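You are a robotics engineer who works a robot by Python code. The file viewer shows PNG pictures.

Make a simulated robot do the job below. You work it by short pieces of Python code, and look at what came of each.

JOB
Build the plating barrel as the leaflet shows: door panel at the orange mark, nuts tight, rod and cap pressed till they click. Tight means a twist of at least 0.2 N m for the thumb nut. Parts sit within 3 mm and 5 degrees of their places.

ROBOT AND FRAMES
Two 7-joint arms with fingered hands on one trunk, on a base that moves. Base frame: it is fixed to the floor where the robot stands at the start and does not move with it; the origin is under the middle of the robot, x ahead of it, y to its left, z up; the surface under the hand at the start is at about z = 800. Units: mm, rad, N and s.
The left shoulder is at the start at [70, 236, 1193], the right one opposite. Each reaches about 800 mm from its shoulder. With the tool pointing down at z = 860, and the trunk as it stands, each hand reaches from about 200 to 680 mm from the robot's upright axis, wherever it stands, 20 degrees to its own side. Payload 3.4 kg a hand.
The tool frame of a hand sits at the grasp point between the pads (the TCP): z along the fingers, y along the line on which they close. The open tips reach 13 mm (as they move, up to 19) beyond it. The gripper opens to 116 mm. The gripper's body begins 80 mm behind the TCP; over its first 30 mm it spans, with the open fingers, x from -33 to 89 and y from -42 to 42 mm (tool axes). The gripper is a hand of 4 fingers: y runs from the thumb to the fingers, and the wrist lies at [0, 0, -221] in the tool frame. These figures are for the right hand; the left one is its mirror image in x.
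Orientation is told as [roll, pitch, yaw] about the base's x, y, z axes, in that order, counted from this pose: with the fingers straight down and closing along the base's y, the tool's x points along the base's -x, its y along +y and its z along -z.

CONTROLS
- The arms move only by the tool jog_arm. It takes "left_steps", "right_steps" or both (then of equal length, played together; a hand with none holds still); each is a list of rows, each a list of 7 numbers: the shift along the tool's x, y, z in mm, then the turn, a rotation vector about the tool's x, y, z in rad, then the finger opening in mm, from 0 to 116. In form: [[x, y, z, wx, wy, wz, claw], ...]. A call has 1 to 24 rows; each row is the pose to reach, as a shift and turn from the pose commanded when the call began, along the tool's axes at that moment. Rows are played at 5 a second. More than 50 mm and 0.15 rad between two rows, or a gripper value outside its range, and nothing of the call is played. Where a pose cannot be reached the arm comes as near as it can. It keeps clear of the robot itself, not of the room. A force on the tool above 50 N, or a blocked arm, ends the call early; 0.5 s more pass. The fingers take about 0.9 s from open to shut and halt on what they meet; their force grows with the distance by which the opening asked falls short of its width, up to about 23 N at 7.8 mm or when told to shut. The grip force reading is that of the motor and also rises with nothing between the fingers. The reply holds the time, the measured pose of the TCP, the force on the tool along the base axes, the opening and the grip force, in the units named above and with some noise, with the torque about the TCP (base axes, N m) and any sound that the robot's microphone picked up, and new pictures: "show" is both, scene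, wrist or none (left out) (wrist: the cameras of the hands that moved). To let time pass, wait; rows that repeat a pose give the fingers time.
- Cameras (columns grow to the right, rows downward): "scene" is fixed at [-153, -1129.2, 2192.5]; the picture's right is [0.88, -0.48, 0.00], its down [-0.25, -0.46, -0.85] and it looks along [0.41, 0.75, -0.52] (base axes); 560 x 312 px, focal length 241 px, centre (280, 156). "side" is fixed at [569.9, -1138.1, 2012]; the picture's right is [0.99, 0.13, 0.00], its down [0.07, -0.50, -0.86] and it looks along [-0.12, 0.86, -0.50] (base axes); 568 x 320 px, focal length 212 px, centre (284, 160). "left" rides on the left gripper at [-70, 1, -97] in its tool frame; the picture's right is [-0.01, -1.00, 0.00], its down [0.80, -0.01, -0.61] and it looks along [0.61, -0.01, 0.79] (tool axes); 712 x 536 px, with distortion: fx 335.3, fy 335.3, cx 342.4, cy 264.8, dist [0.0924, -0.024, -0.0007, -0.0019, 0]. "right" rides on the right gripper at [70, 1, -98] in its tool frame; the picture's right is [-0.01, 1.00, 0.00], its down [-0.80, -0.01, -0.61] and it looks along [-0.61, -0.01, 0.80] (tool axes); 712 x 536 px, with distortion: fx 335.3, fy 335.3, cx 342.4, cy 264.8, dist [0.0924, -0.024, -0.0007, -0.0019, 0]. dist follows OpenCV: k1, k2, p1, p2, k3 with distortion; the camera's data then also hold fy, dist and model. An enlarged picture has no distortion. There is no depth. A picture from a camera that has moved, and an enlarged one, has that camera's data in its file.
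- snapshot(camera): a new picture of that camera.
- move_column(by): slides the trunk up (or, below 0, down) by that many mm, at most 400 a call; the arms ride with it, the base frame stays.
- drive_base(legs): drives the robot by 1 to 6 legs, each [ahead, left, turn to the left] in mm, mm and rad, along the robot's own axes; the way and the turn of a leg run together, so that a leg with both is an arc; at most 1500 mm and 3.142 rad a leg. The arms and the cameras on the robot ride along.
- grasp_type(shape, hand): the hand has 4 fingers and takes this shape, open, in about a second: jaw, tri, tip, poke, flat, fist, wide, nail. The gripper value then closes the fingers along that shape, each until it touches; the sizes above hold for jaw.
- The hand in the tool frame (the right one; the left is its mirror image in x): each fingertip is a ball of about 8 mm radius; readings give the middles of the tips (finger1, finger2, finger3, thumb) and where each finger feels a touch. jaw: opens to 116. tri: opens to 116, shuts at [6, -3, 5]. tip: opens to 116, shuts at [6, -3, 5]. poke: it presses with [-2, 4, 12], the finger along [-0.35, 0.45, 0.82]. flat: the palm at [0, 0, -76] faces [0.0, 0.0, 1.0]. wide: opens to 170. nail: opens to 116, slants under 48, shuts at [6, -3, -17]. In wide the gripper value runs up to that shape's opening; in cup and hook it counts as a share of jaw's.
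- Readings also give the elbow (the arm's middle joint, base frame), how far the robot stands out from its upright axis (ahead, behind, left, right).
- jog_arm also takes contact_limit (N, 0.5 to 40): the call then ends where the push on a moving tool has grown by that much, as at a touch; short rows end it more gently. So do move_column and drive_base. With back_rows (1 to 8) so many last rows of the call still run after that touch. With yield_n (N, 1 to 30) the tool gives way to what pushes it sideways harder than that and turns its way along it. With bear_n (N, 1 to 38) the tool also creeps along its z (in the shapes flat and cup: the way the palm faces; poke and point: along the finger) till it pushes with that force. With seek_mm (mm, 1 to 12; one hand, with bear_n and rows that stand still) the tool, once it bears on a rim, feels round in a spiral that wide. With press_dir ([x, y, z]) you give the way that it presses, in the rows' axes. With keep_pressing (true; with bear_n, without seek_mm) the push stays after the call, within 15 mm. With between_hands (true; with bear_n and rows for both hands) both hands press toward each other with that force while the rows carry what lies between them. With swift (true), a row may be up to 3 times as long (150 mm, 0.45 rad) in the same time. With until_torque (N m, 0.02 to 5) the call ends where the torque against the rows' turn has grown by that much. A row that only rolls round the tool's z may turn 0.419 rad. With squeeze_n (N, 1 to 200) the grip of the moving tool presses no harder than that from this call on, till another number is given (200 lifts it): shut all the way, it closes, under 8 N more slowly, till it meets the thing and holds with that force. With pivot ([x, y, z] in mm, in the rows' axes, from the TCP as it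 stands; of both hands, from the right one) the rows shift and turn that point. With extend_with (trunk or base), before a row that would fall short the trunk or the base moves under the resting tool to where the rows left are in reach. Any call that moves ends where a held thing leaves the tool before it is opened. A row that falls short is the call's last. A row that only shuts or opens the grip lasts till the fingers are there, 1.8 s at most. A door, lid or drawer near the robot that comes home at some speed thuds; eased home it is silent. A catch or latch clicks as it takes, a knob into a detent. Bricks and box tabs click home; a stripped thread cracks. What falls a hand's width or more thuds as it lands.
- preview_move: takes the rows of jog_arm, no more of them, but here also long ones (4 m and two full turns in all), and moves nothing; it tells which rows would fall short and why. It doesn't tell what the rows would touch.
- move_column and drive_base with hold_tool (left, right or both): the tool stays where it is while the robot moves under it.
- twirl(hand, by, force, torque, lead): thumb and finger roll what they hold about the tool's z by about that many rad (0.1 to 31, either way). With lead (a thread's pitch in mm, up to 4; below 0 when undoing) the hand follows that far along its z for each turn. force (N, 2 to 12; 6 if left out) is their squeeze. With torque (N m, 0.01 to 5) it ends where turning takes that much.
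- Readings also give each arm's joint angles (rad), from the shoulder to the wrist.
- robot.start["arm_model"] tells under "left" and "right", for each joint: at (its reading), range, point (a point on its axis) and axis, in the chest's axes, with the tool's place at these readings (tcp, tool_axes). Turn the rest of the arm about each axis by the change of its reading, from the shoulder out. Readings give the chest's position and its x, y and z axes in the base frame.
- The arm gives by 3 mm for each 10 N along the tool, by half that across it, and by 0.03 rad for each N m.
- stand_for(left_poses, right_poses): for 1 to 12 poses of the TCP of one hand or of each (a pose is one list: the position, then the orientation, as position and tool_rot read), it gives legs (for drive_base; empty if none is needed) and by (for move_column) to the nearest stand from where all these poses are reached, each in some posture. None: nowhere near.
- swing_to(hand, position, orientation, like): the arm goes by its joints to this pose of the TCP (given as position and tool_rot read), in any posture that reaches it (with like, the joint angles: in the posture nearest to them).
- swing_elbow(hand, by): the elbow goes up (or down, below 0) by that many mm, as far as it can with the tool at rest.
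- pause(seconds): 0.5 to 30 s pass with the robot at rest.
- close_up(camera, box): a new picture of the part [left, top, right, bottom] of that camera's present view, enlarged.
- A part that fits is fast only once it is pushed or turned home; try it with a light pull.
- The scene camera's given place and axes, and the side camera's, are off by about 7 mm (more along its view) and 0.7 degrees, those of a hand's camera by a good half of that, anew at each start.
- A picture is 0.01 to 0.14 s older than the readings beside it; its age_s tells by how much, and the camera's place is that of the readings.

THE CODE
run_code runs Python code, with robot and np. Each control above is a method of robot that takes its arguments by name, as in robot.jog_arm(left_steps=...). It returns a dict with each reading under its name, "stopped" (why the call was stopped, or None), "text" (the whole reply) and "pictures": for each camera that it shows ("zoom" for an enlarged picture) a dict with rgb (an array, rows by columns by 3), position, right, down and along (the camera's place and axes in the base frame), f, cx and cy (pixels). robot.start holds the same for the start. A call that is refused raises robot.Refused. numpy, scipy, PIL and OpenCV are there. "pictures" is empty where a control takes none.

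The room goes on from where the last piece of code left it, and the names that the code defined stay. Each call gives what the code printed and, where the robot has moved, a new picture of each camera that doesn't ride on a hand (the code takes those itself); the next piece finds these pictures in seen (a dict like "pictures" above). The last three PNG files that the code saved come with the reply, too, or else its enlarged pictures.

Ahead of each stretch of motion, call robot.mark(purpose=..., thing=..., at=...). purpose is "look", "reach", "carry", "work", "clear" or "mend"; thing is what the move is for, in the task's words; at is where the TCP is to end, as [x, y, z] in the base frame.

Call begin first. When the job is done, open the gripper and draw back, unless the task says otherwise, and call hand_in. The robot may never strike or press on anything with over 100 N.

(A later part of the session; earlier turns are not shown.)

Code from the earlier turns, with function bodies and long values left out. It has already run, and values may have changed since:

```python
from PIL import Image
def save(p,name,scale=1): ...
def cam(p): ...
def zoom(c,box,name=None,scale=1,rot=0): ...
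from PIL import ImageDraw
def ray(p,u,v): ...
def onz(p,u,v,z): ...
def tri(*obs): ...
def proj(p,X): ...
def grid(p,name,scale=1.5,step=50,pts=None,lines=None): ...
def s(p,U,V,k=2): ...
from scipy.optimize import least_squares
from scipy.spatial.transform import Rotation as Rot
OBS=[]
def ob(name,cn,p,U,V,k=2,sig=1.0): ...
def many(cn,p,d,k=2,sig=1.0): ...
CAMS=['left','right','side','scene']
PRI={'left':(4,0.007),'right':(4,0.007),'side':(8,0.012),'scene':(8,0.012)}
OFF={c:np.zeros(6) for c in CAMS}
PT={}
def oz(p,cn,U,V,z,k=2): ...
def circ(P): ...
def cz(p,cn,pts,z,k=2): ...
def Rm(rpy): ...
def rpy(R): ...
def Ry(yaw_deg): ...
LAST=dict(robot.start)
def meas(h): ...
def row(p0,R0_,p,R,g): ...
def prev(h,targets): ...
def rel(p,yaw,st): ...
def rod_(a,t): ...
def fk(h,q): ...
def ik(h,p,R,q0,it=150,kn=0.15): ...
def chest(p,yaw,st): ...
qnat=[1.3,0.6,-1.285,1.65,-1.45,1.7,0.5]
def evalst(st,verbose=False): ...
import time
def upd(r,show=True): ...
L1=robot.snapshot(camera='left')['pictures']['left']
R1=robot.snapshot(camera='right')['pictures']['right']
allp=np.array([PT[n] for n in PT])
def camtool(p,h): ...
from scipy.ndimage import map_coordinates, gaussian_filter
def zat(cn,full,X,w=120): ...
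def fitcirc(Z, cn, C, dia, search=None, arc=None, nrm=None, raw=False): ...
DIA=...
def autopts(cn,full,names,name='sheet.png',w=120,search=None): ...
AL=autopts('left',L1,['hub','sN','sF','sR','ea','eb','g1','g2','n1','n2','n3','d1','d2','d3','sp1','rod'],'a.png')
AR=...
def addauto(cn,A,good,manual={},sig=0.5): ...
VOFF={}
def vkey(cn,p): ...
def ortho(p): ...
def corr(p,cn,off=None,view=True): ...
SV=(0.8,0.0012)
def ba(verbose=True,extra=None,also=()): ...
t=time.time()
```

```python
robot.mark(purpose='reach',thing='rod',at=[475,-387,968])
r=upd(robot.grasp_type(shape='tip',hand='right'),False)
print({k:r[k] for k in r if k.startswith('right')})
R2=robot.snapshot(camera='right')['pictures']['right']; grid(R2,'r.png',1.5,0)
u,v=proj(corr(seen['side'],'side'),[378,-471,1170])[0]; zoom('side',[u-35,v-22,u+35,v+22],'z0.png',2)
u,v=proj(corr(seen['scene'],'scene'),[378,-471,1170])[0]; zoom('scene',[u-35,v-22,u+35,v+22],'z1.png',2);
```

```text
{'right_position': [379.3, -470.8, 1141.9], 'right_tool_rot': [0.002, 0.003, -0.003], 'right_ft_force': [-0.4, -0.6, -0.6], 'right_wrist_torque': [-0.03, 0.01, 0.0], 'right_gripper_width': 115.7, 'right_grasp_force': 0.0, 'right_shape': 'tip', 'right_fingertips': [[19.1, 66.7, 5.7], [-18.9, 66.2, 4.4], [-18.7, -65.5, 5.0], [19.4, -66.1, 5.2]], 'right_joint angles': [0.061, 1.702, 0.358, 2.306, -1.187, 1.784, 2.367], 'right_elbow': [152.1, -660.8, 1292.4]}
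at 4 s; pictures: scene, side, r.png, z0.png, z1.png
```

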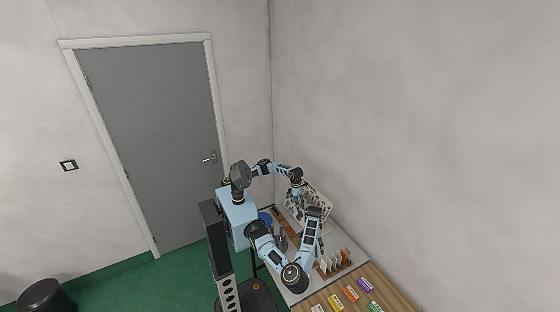

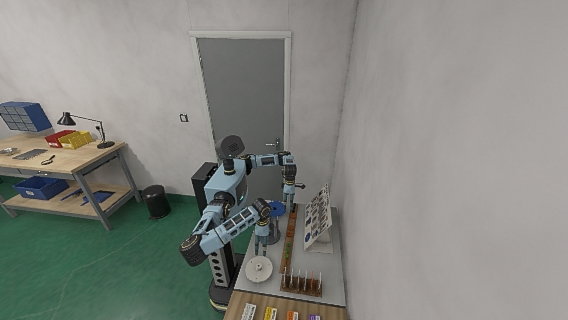

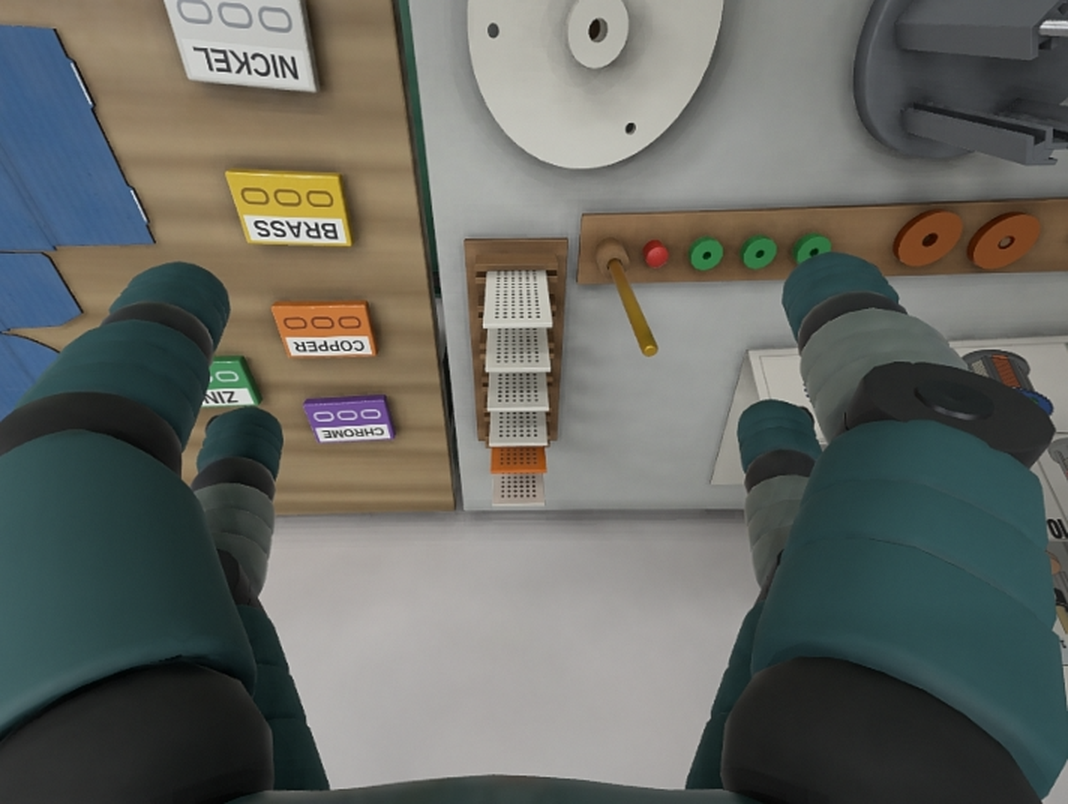

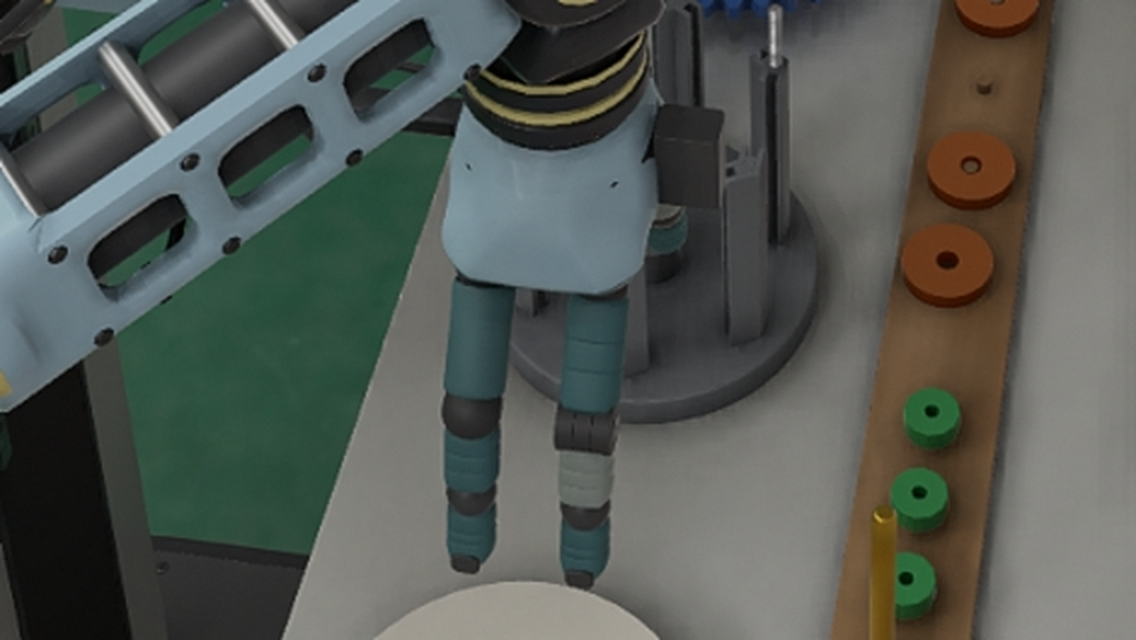

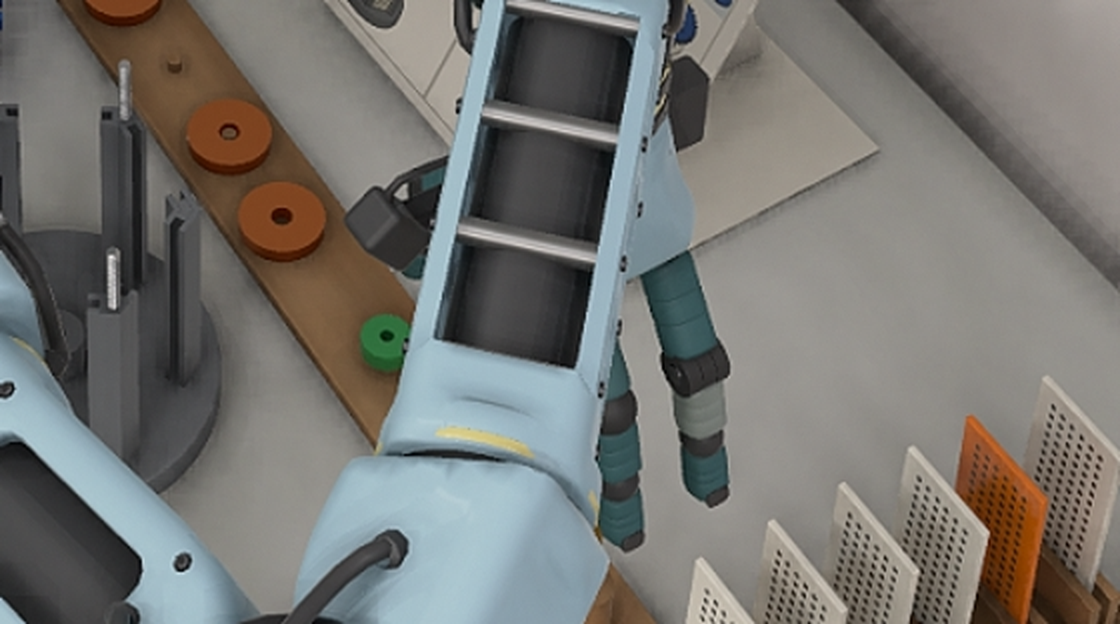

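```python
from scipy.spatial.transform import Slerp
CMD={h:meas(h) for h in('left','right')}; GRIP={'left':116.,'right':116.}
def plan(h,wps,v=45.,w=0.14,blend=0.,n=None):
    # wps: list of (pos,R or None,grip or None[,speed]); returns list of (p,R,g), smooth in corners
    p0,R0_=CMD[h]; K=[(np.array(p0),R0_,GRIP[h],v)]
    for a in wps:
        K.append((np.array(a[0],float) if a[0] is not None else K[-1][0],a[1] if len(a)>1 and a[1] is not None else K[-1][1],a[2] if len(a)>2 and a[2] is not None else K[-1][2],a[3] if len(a)>3 else v))
    T=[0.]
    for a,b in zip(K,K[1:]):
        rv=Rot.from_matrix(a[1].T@b[1]).as_rotvec()
        T.append(T[-1]+max(np.linalg.norm(b[0]-a[0])/b[3],np.linalg.norm(rv)/w,1e-3))
    T=np.array(T); N=n or max(1,int(np.ceil(T[-1]-1e-6))); ts=np.linspace(0,T[-1],N+1)[1:]
    sl=Slerp(T,Rot.from_matrix([k[1] for k in K])); Pk=np.array([k[0] for k in K]); G=[k[2] for k in K]
    def pos(t): return np.array([np.interp(t,T,Pk[:,i]) for i in range(3)])
    out=[]
    for t in ts:
        b=min(blend,t,T[-1]-t); p=np.mean([pos(t+s_) for s_ in np.linspace(-b,b,7)],0)
        out.append((p,sl(min(t,T[-1])).as_matrix(),float(np.interp(t,T,G))))
    return out
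def rows_of(h,path): return [row(*CMD[h],p,R,g) for p,R,g in path]
def brief(r,hs):
    for h in hs:
        print(h,'p',r[h+'_position'],'rot',np.round(np.degrees(r[h+'_tool_rot']),2).tolist(),'F',r[h+'_ft_force'],'T',r[h+'_wrist_torque'],'w',r[h+'_gripper_width'],'gf',r[h+'_grasp_force'],'q',r[h+'_joint angles'])
    known=('time','left_position','right_position','trunk','robot x','stands','chest')
    for ln in r['text'].split('\n'):
        k=ln.split(':')[0]
        if k.startswith(known) or any(k==h+'_'+s_ for h in('left','right') for s_ in('tool_rot','ft_force','wrist_torque','gripper_width','grasp_force','shape','fingertips','joint angles','elbow')): continue
        print('  >',ln)
    if r['stopped']: print('STOPPED',r['stopped'])
def run(paths,quiet=False,**kw):
    hs=list(paths); N=max(len(p) for p in paths.values())
    for h in hs: paths[h]=paths[h]+[paths[h][-1]]*(N-len(paths[h]))
    for i in range(0,N,24):
        r=robot.jog_arm(**{h+'_steps':rows_of(h,paths[h][i:i+24]) for h in hs},**kw); upd(r,False)
        for h in hs:
            p,R,g=paths[h][min(i+24,N)-1]; GRIP[h]=g
            CMD[h]=meas(h) if (r['stopped'] or 'bear_n' in kw or 'yield_n' in kw) else (p,R)
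        if r['stopped']: break
    if not quiet: brief(r,hs)
    return r
def go(h,wps,kw={},**k): return run({h:plan(h,wps,**k)},**kw)
def pv(h,wps,**k):
    path=plan(h,wps,**k); path=path[::-1][::max(1,int(np.ceil(len(path)/24)))][::-1]
    print(len(path),robot.preview_move(**{h+'_steps':rows_of(h,path)})['text'].split('\n')[0])
def tochest(p,R):
    C=np.array(LAST['chest axes']).T; return C.T@(np.array(p)-LAST['chest position'])-np.array([3,-2,-3]),C.T@R
qt=ik('right',*tochest([475,-387,1060],Ry(120)),qnat)[0]; print(qt)
q0=np.array(LAST['right_joint angles'])
for t in np.linspace(0,1,7):
    x,R,P,W=fk('right',q0+(qt-q0)*t); print(x+LAST['chest position'],R[:,2],P[3]+LAST['chest position'])
pv('left',[([478,46,1000],Ry(28.4),64)])
```

```text
[ 1.78  1.08 -1.67  2.06 -1.45  1.6   0.45]
[ 376.29 -469.31 1144.99] [ 0. -0. -1.] [ 150.99 -660.81 1291.33]
[ 389.65 -468.   1127.53] [ 0.01  0.11 -0.99] [ 151.22 -664.4  1261.46]
[ 406.18 -452.15 1109.81] [ 0.01  0.2  -0.98] [ 166.59 -663.09 1236.29]
[ 423.74 -426.63 1094.52] [-0.01  0.24 -0.97] [ 193.36 -657.07 1222.18]
[ 440.14 -399.9  1081.95] [-0.02  0.22 -0.97] [ 225.54 -647.   1223.24]
[ 455.55 -382.44 1071.35] [-0.03  0.14 -0.99] [ 256.08 -633.89 1240.73]
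[ 472.77 -384.57 1064.21] [ 0. -0. -1.] [ 278.23 -618.91 1272.99]
6 every row is in reach
at 4 s; pictures: scene, side
```

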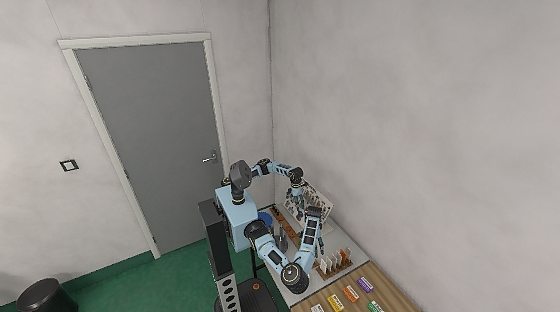

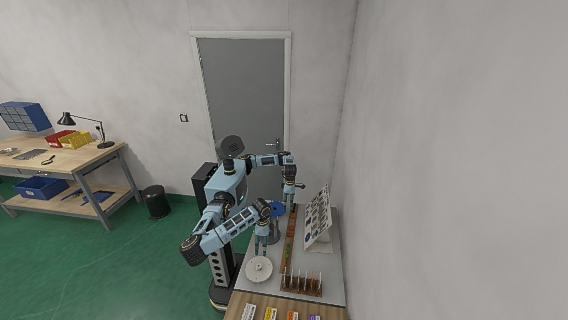

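```python
robot.mark(purpose='reach',thing='disc',at=[478,46,990])
r=go('left',[([478,46,990],Ry(52),64)])
robot.mark(purpose='reach',thing='rod',at=[475,-387,1060])
r=upd(robot.swing_to(hand='right',position=[475,-387,1060],orientation=[0,0,np.radians(120)],like=[float(a) for a in qt]),False); brief(r,['right'])
CMD['right']=(np.array([475,-387,1060.]),Ry(120))
print(r['left_fingertips'],r['chest position'])
def snap(cn,name=None,pts=None):
    p=robot.snapshot(camera=cn)['pictures'][cn]
    if name: grid(corr(p,cn),name,1.5,0,pts=pts)
    return p
allp=np.array([PT[n] for n in PT])
L2=snap('left','l.png',allp);R2=snap('right','r.png',allp)
```

```text
left p [475.8, 45.9, 989.6] rot [0.11, -0.17, 52.14] F [-0.3, 0.0, -0.1] T [0.01, -0.02, 0.02] w 63.7 gf 0.1 q [1.454, 1.0, -1.539, 2.051, -1.662, 1.541, 0.393]
  > left joints allow a turn about the tool's z of: [3.316, -2.618]
right p [474.8, -387.6, 1059.4] rot [0.11, 0.0, 120.09] F [-0.4, 0.3, -0.1] T [-0.01, 0.0, -0.02] w 115.7 gf 0.0 q [1.744, 1.091, -1.632, 2.061, -1.459, 1.613, 0.445]
[[-18.1, 40.1, 5.3], [17.9, 39.8, 5.6], [18.0, -40.4, 4.8], [-18.7, -39.7, 4.8]] [61.1, -154.7, 1241.2]
at 11 s; pictures: scene, side, l.png, r.png
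```

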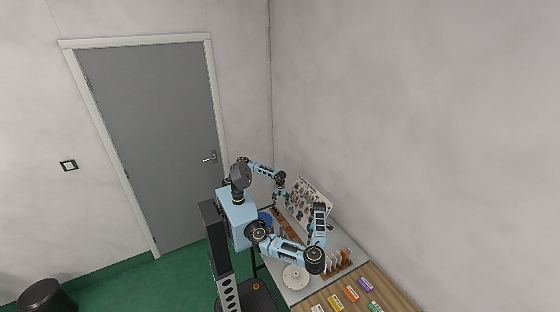

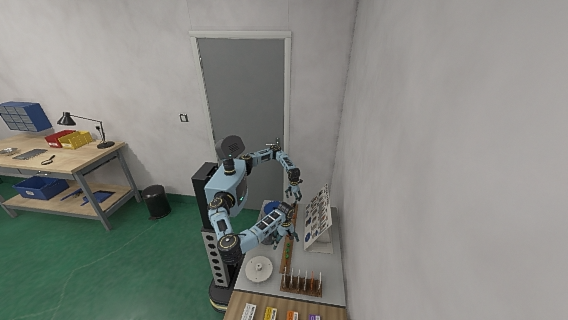

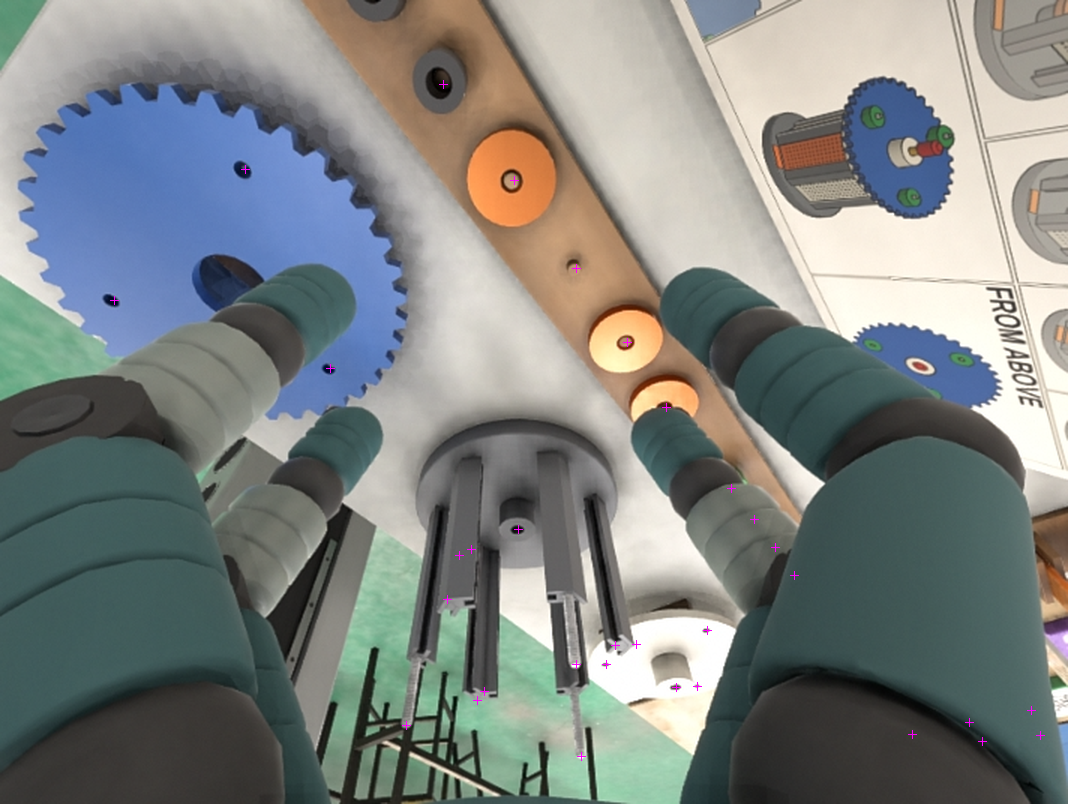

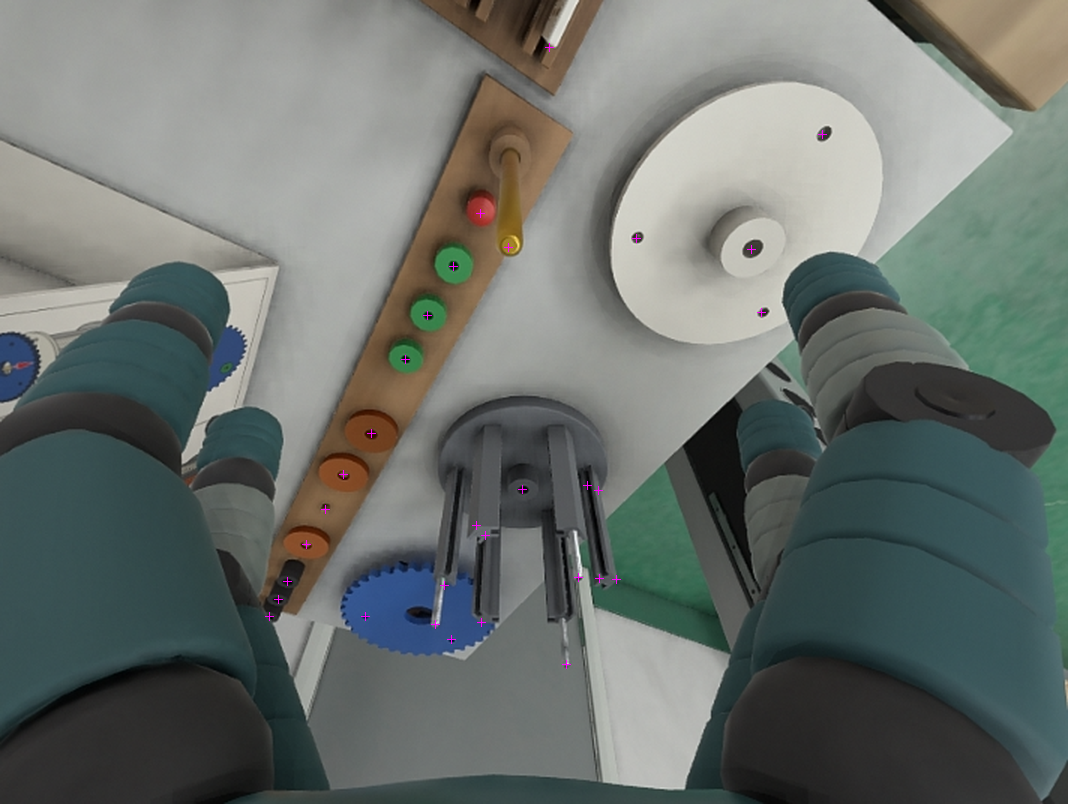

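```python
DIA.update(d1=11,d2=11,d3=11,sp1=11,sp2=11,sp3=11,hub=10.4,eh=11.5,sN=4,sF=4,sR=4,n1=6.7,n2=6.7,n3=6.7,rod=6.3)
AL=autopts('left',L2,['hub','sN','sF','sR','eh','ec','g1','g2','g3','d2','d3','sp1'],'a.png',search=3)
AR=autopts('right',R2,['hub','eh','ea','eb','ec','n1','n2','n3','d1','d2','rod','cap','sN','sF','sR','g3'],'b.png',search=2.5)
```

```text
hub shift [-1.25 -0.31] dia 10.45 res 0.05
sN shift [-1.83 -1.65] dia 4.23 res 0.11
sF shift [-1.4  -1.33] dia 4.07 res 0.04
sR shift [-1.22 -1.01] dia 3.99 res 0.05
eh shift [-0.77 -0.04] dia 11.36 res 0.05
ec shift [-0.76 -0.82] dia 6.75 res 0.19
g1 shift [-1.25  0.46] dia 7.50 res 0.01
g2 shift [-1.38 -0.  ] dia 7.50 res 0.02
g3 shift [-1.49  0.38] dia 7.50 res 0.01
d2 shift [-1.12 -0.14] dia 11.05 res 0.01
d3 shift [-1.24  0.08] dia 11.10 res 0.02
sp1 shift [-1.27  1.17] dia 11.06 res 0.01
hub shift [-1.58  1.19] dia 10.52 res 0.04
eh shift [-1.1  -0.49] dia 11.56 res 0.00
ea shift [-1.51 -0.39] dia 7.56 res 0.01
eb shift [-0.93 -0.34] dia 7.53 res 0.00
ec shift [-1.17 -0.69] dia 7.56 res 0.01
n1 shift [-0.65  0.16] dia 6.72 res 0.04
n2 shift [-0.63  0.13] dia 6.72 res 0.04
n3 shift [-0.61 -0.08] dia 6.76 res 0.02
d1 shift [-0.74  0.94] dia 11.12 res 0.05
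d2 shift [-0.72  1.49] dia 11.14 res 0.05
rod shift [-0.34 -1.16] dia 6.49 res 0.13
sN shift [-0.25  0.45] dia 4.31 res 0.23
sF shift [ 0.11 -0.47] dia 3.98 res 0.14
sR shift [-1.41  1.41] dia 4.39 res 0.15
g3 shift [-2.36  3.75] dia 7.29 res 0.10
at 11 s; pictures: a.png, b.png
```

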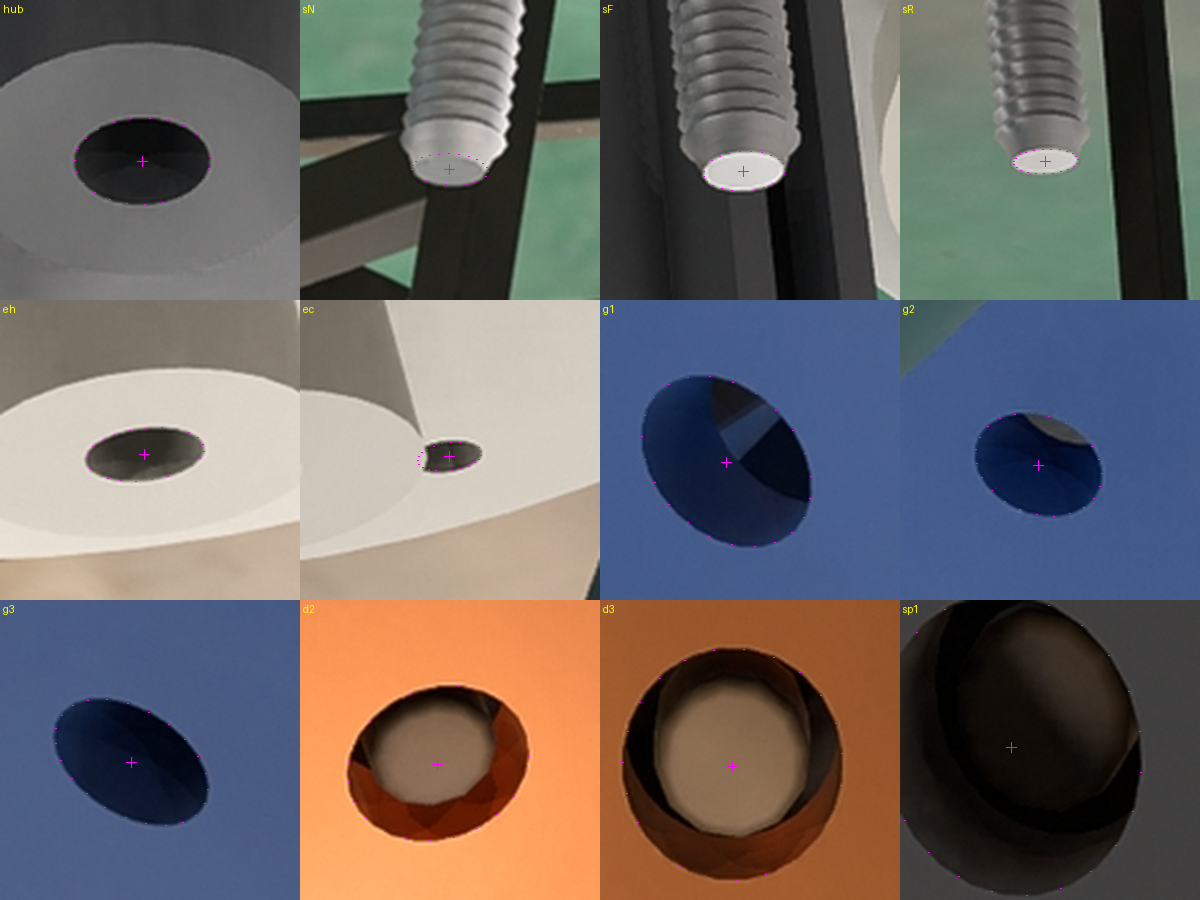

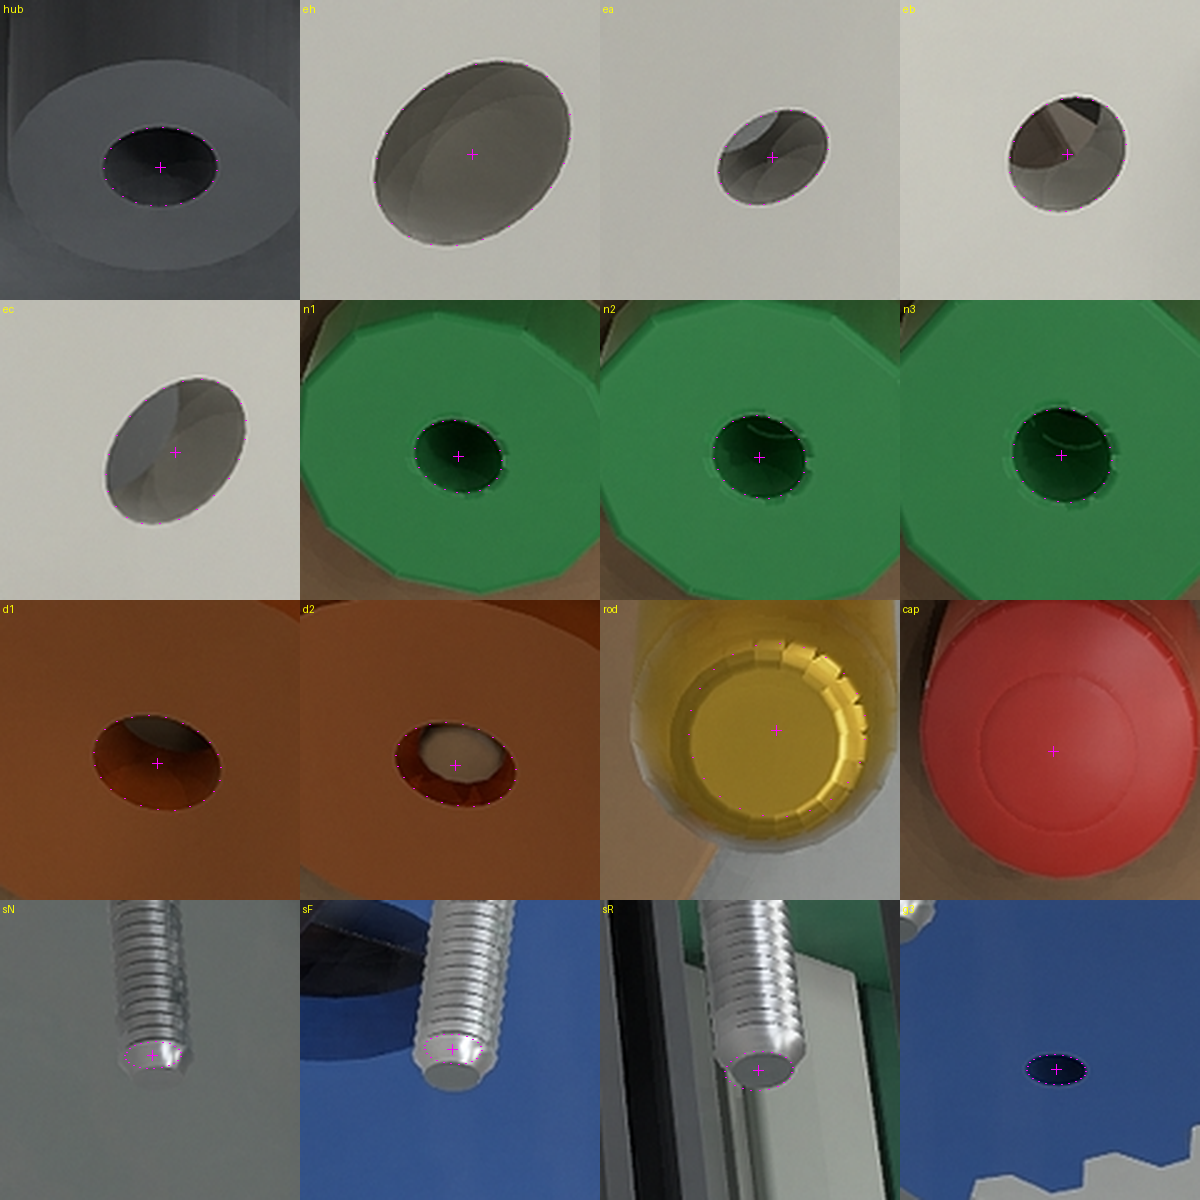

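```python
addauto('left',AL,['hub','sF','sR','eh','g1','g2','g3','d2','d3','sp1'],dict(sN=(449,171)))
addauto('right',AR,['hub','eh','ea','eb','ec','n1','n2','n3','d1','d2','g3'],dict(rod=(764,742),cap=(1059,753),sN=(154,1080),sF=(452,1076),sR=(762,1070)))
def showpts(ns): print('; '.join('%s %s'%(n,PT[n]) for n in ns))
showpts(ba(2))
robot.mark(purpose='reach',thing='rod',at=[475,-387,1005])
r=go('right',[([475,-387,1005],None,30)],n=3); print(r['right_fingertips'])
R3=snap('right','r.png',np.array([PT['rod']]))
u,v=proj(corr(seen['side'],'side'),[475,-387,1030])[0]; zoom('side',[u-35,v-22,u+35,v+22],'z0.png',2)
u,v=proj(corr(seen['scene'],'scene'),[475,-387,1030])[0]; zoom('scene',[u-35,v-22,u+35,v+22],'z1.png',2);
```

```text
left [ 0.86 -0.2   2.27] [0.18 0.46 0.17] sd [1.04 1.93 2.29] [0.07 0.11 0.12]
right [1.48 3.32 3.34] [0.66 0.02 0.34] sd [0.69 1.83 2.25] [0.06 0.09 0.12]
rms 0.3501131246266493 bad []
('left', np.float64(480.0), np.float64(-3.0), np.float64(1195.6)) [ 0.84  0.48 -0.05] [-0.66  0.16 -0.06]
('right', np.float64(251.8), np.float64(-315.2), np.float64(1189.0)) [-0.08  0.79 -0.64] [ 0.11  0.16 -0.1 ]
('side', np.float64(569.9), np.float64(-1138.1), np.float64(2012.0)) [-0. -0. -0.] [-0. -0. -0.]
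('scene', np.float64(-153.0), np.float64(-1129.2), np.float64(2192.5)) [-0. -0. -0.] [ 0. -0.  0.]
('left', np.float64(537.3), np.float64(-160.8), np.float64(1244.9)) [-1.04 -0.38 -0.1 ] [ 0.57  0.03 -0.36]
('right', np.float64(309.5), np.float64(-471.0), np.float64(1239.1)) [ 0.07 -0.29  0.12] [-0.12 -0.13  0.26]
('left', np.float64(517.4), np.float64(102.0), np.float64(1089.0)) [ 0.17 -0.1   0.24] [0.17 0.02 0.51]
('right', np.float64(510.1), np.float64(-448.3), np.float64(1157.4)) [ 0.07 -0.3   0.65] [ 0.28 -0.02 -0.  ]
cap [ 475.26 -348.85  829.91]; d1 [ 472.43 -130.34  819.88]; d2 [477.13 -70.05 819.78]; d3 [477.79  45.95 819.73]; ea [ 270.37 -384.04  831.94]; eb [ 380.34 -384.7   831.96]; ec [ 324.79 -479.59  831.93]; eh [ 325.22 -416.14  856.  ]; g1 [383.26 125.27 831.9 ]; g2 [327.67  30.33 831.83]; g3 [273.27 125.89 831.89]; hub [ 332.03 -151.78  839.9 ]; n1 [ 476.23 -222.11  827.02]; n2 [ 475.96 -265.11  826.97]; n3 [ 475.7  -308.05  826.92]; or1 [ 269.8  -167.81  820.4 ]; or2 [ 256.71 -167.68  820.79]; p1a [ 487.95 -442.15  918.78]; p2a [ 525.78 -442.34  918.74]; p2b [ 527.07 -491.82  916.7 ]; p3a [ 563.93 -443.03  918.75]; p3b [ 562.52 -491.7   919.25]; p4a [ 602.12 -442.69  918.26]; p4b [ 601.01 -492.43  918.81]; p5a [ 635.02 -443.41  918.47]; p5b [ 632.65 -491.9   919.49]; p6a [ 677.98 -443.36  918.28]; p6b [ 677.32 -492.85  918.44]; pFRi [ 381.23 -181.86  930.06]; pFRo [ 391.55 -188.33  929.73]; pLo [334.07 -82.42 930.59]; pNRi [ 282.08 -178.95  930.16]; pNRo [ 271.17 -184.62  930.39]; peg [477.66 -12.02 816.58]; rod [ 475.31 -387.11  976.9 ]; sF [ 387.92 -121.69  965.82]; sN [ 277.8  -118.42  965.9 ]; sR [ 330.26 -215.28  965.94]; sp1 [478.13  96.97 831.84]; sp2 [478.56 134.2  832.59]; sp3 [478.69 171.72 832.42]
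right p [475.8, -386.3, 1005.3] rot [0.11, 0.0, 120.09] F [0.3, -0.1, 0.9] T [0.0, 0.03, 0.01] w 50.5 gf 0.1 q [1.637, 1.091, -1.688, 2.066, -1.574, 1.503, 0.449]
  > right joints allow a turn about the tool's z of: [2.443, -3.316]
[[18.8, 34.5, 4.7], [-19.3, 35.3, 5.6], [-18.9, -35.2, 4.5], [19.7, -30.6, 4.8]]
at 12 s; pictures: scene, side, r.png, z0.png, z1.png
```

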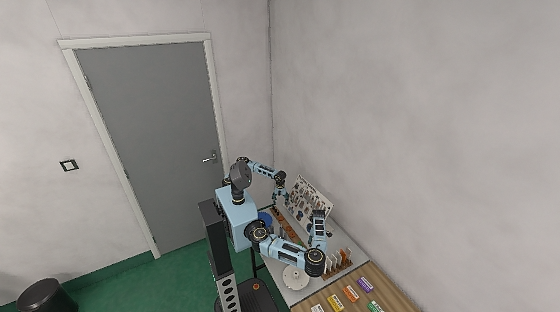

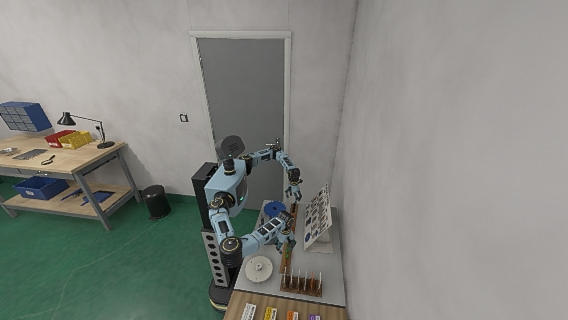

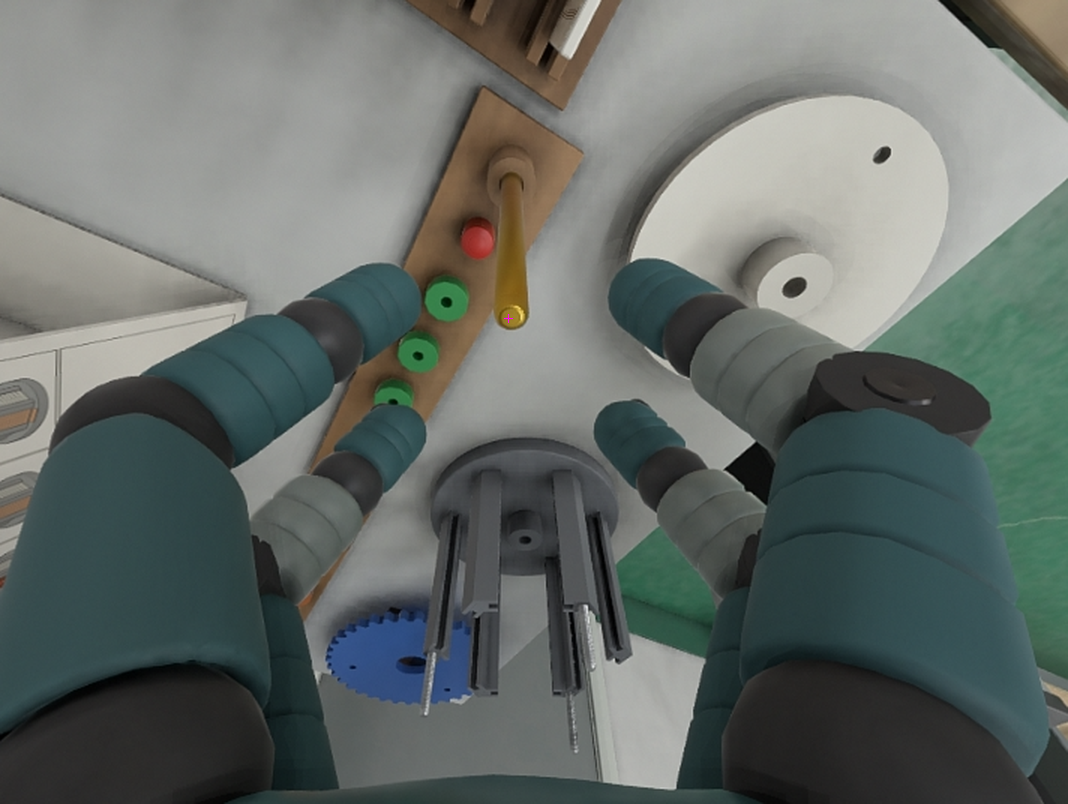

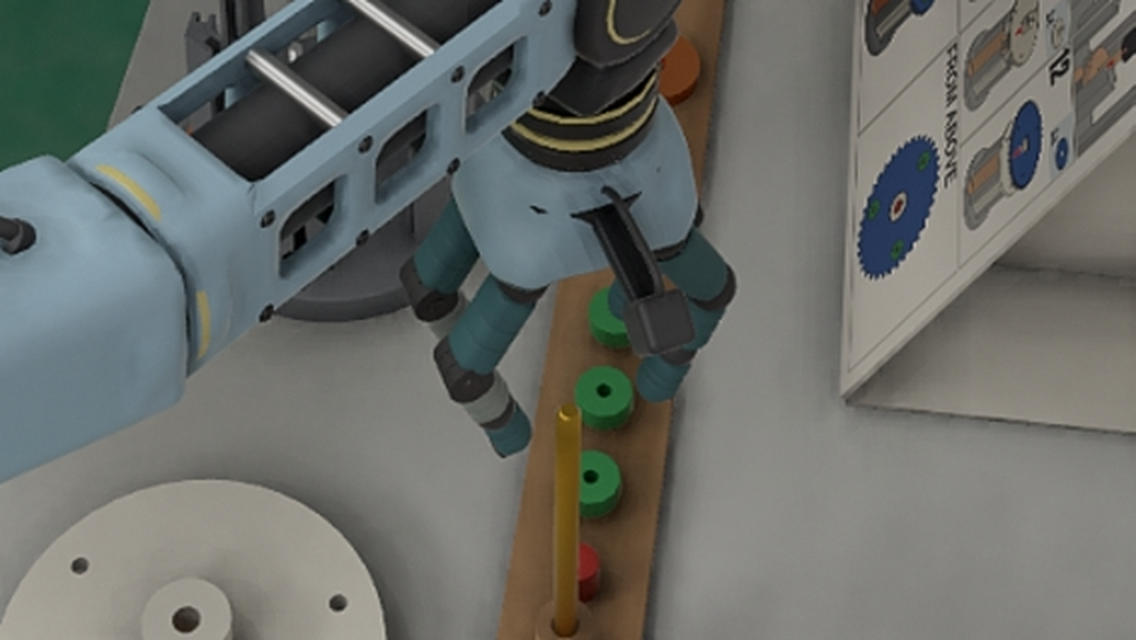

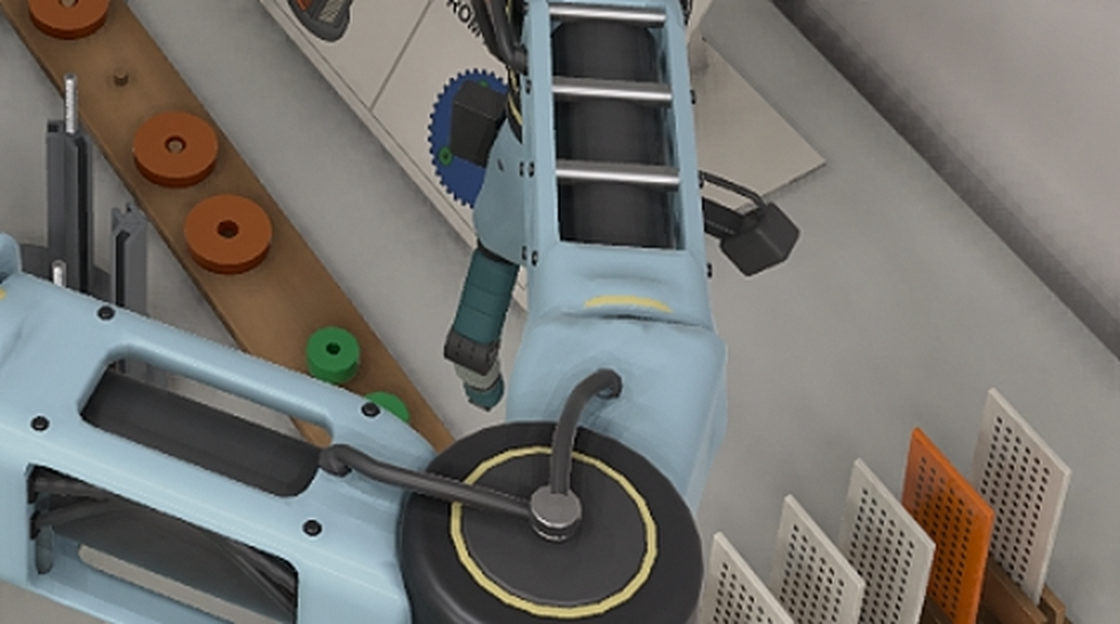

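```python
r=upd(robot.pause(seconds=0.5),False); brief(r,['right','left']); print(r['right_fingertips'],r['left_fingertips'])
R3=snap('right','r.png',np.array([PT['rod']]))
```

```text
right p [475.7, -386.3, 1005.4] rot [0.11, 0.0, 120.09] F [0.3, -0.1, -0.3] T [-0.02, -0.04, 0.0] w 28.5 gf 0.0 q [1.637, 1.093, -1.688, 2.066, -1.574, 1.503, 0.449]
left p [475.7, 46.1, 990.1] rot [0.11, -0.17, 52.14] F [0.0, 0.6, -0.4] T [-0.03, 0.01, 0.01] w 63.5 gf 0.1 q [1.485, 1.004, -1.564, 2.056, -1.648, 1.534, 0.394]
  > left_mean force: [0.42, -0.37, 0.06]
  > right_mean force: [0.19, -0.09, 0.11]
[[18.4, 21.0, 4.0], [-19.0, 21.1, 4.3], [-19.0, -21.1, 4.3], [18.7, -20.0, 4.8]] [[-18.1, 40.1, 5.3], [17.9, 39.8, 5.6], [18.0, -40.4, 4.8], [-18.7, -39.7, 4.8]]
at 12 s; pictures: scene, side, r.png
```

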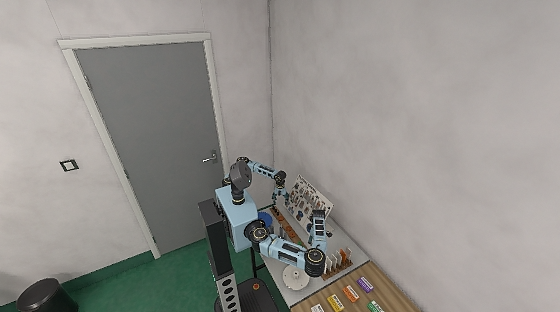

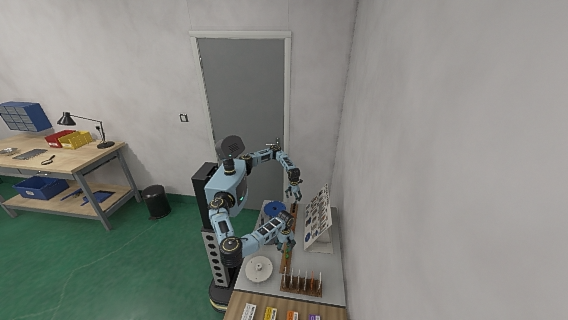

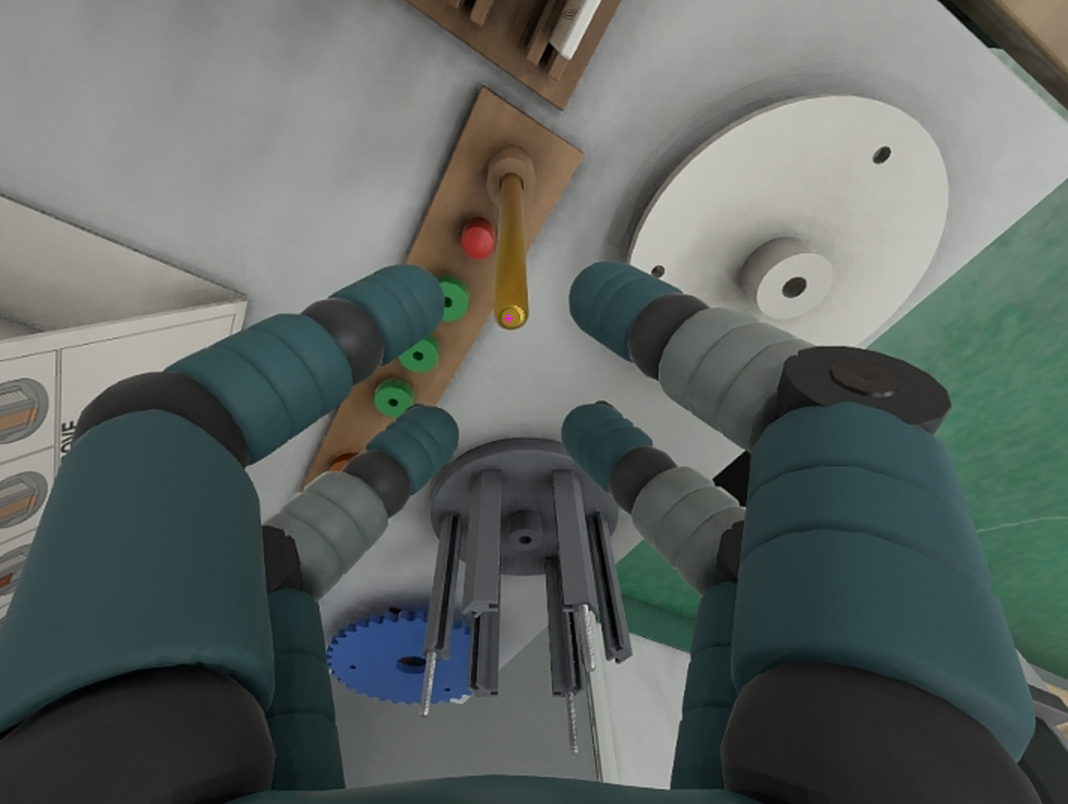

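```python
L3=snap('left')
print(camtool(R3,'right'));print(camtool(L3,'left'));print(L2['position'],L3['position'])
AR=autopts('right',R3,['hub','eh','ec','n1','n2','rod','cap','sF'],'b.png',search=2.5)
Z=zoom('right',[250,140,430,275]); x,R=meas('right')
th=np.linspace(0,2*np.pi,30); q=corr(Z,'right')
def ball(c,r): 
    d=c-np.array(q['position']); d/=np.linalg.norm(d); a=np.cross(d,[0,0,1]); a/=np.linalg.norm(a); b=np.cross(d,a); return c+r*(np.outer(np.cos(th),a)+np.outer(np.sin(th),b))
grid(q,'z.png',1.5,0,lines=[ball(x+R@np.array(t),8) for t in LAST['right_fingertips']])
```

```text
(array([ 70.12,   1.65, -95.6 ]), [[-0.011, 0.9999, 0.0031], [-0.7951, -0.0068, -0.6064], [-0.6064, -0.0092, 0.7951]])
(array([-70.08,   1.5 , -98.69]), [[-0.0094, -1.0001, -0.0021], [0.7944, -0.0062, -0.6073], [0.6072, -0.0073, 0.7945]])
[ 517.4  102.  1089. ] [ 517.5  102.  1089. ]
hub shift [ 0.22 -1.95] dia 10.38 res 0.04
eh shift [ 0.27 -0.26] dia 11.43 res 0.00
ec shift [0.22 0.04] dia 7.47 res 0.01
n1 shift [-0.69 -1.25] dia 6.63 res 0.03
n2 shift [-0.65 -0.96] dia 6.66 res 0.04
rod shift [-0.86  0.25] dia 6.16 res 0.25
sF shift [ 0.35 -3.6 ] dia 3.83 res 0.04
at 12 s; pictures: b.png, z.png
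```

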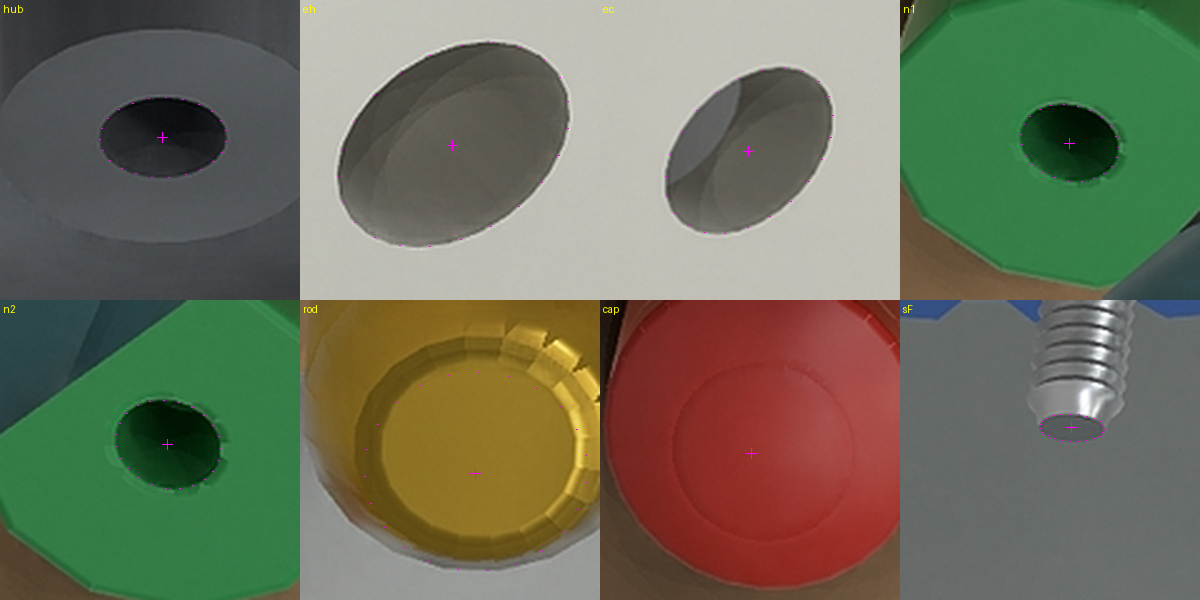

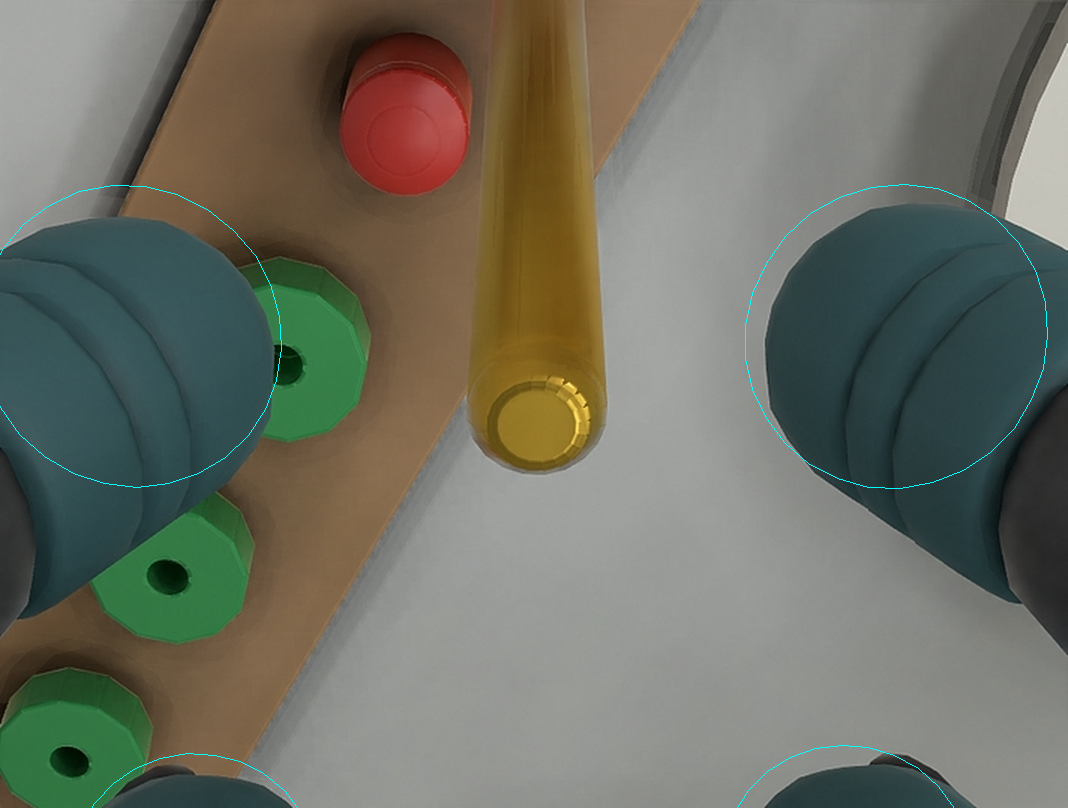

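```python
addauto('right',AR,['hub','eh','ec','n1','n2','sF'],dict(rod=(479,446),cap=(763,451)))
ba(); showpts(['rod','hub','cap'])
def _o(M): U_,_,Vt=np.linalg.svd(np.array(M,float).T); return U_@Vt
MOUNT={'right':(np.array([70,1,-97.5]),_o([[-0.0095,1,0.001],[-0.795,-0.007,-0.6065],[-0.6065,-0.007,0.795]])),'left':(np.array([-70,1,-97.5]),_o([[-0.0095,-1,-0.001],[0.795,-0.007,-0.6065],[0.6065,-0.007,0.795]]))}
def mount(h):
    t,M=MOUNT[h]; return t+M@OFF[h][:3], M@Rot.from_rotvec(OFF[h][3:]).as_matrix()
def vtool(h,p):
    q=corr(p,h); C=np.array([q['right'],q['down'],q['along']]).T; t,M=mount(h); R=C@M.T
    return q['position']-R@t,R
def tcam(h,Z):
    # camera dict in the tool frame
    t,M=mount(h); q=dict(Z); q['position']=t; q['right'],q['down'],q['along']=M.T; return q
for h,p in (('right',R3),('left',L3)):
    x,R=vtool(h,p); print(h,x,np.degrees(rpy(R)),'cmd',CMD[h][0],'meas',meas(h)[0], mount(h)[0])
x,R=vtool('right',R3); print('rod in tool',R.T@(PT['rod']-x))
q=tcam('right',Z); grid(q,'z.png',1.5,0,lines=[ball(np.array(t),8) for t in LAST['right_fingertips']])
```

```text
left [ 0.79 -0.3   2.51] [0.19 0.45 0.18] sd [1.01 1.9  2.28] [0.07 0.11 0.12]
right [1.37 3.03 3.06] [0.64 0.   0.36] sd [0.62 1.81 2.23] [0.06 0.09 0.12]
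rms 0.3441582654273132 bad []
rod [ 475.15 -387.29  976.51]; hub [ 331.84 -151.78  839.34]; cap [ 475.19 -348.96  829.4 ]
right [ 475.89 -386.65 1004.37] [  0.01  -0.03 119.99] cmd [ 475. -387. 1005.] meas [ 475.7 -386.3 1005.4] [ 65.72   2.33 -96.9 ]
left [475.35  46.36 991.35] [ 0.06 -0.12 52.12] cmd [478.  46. 990.] meas [475.7  46.1 990.1] [-68.72   0.2  -95.33]
rod in tool [ 0.2   0.96 27.86]
at 12 s; pictures: z.png
```

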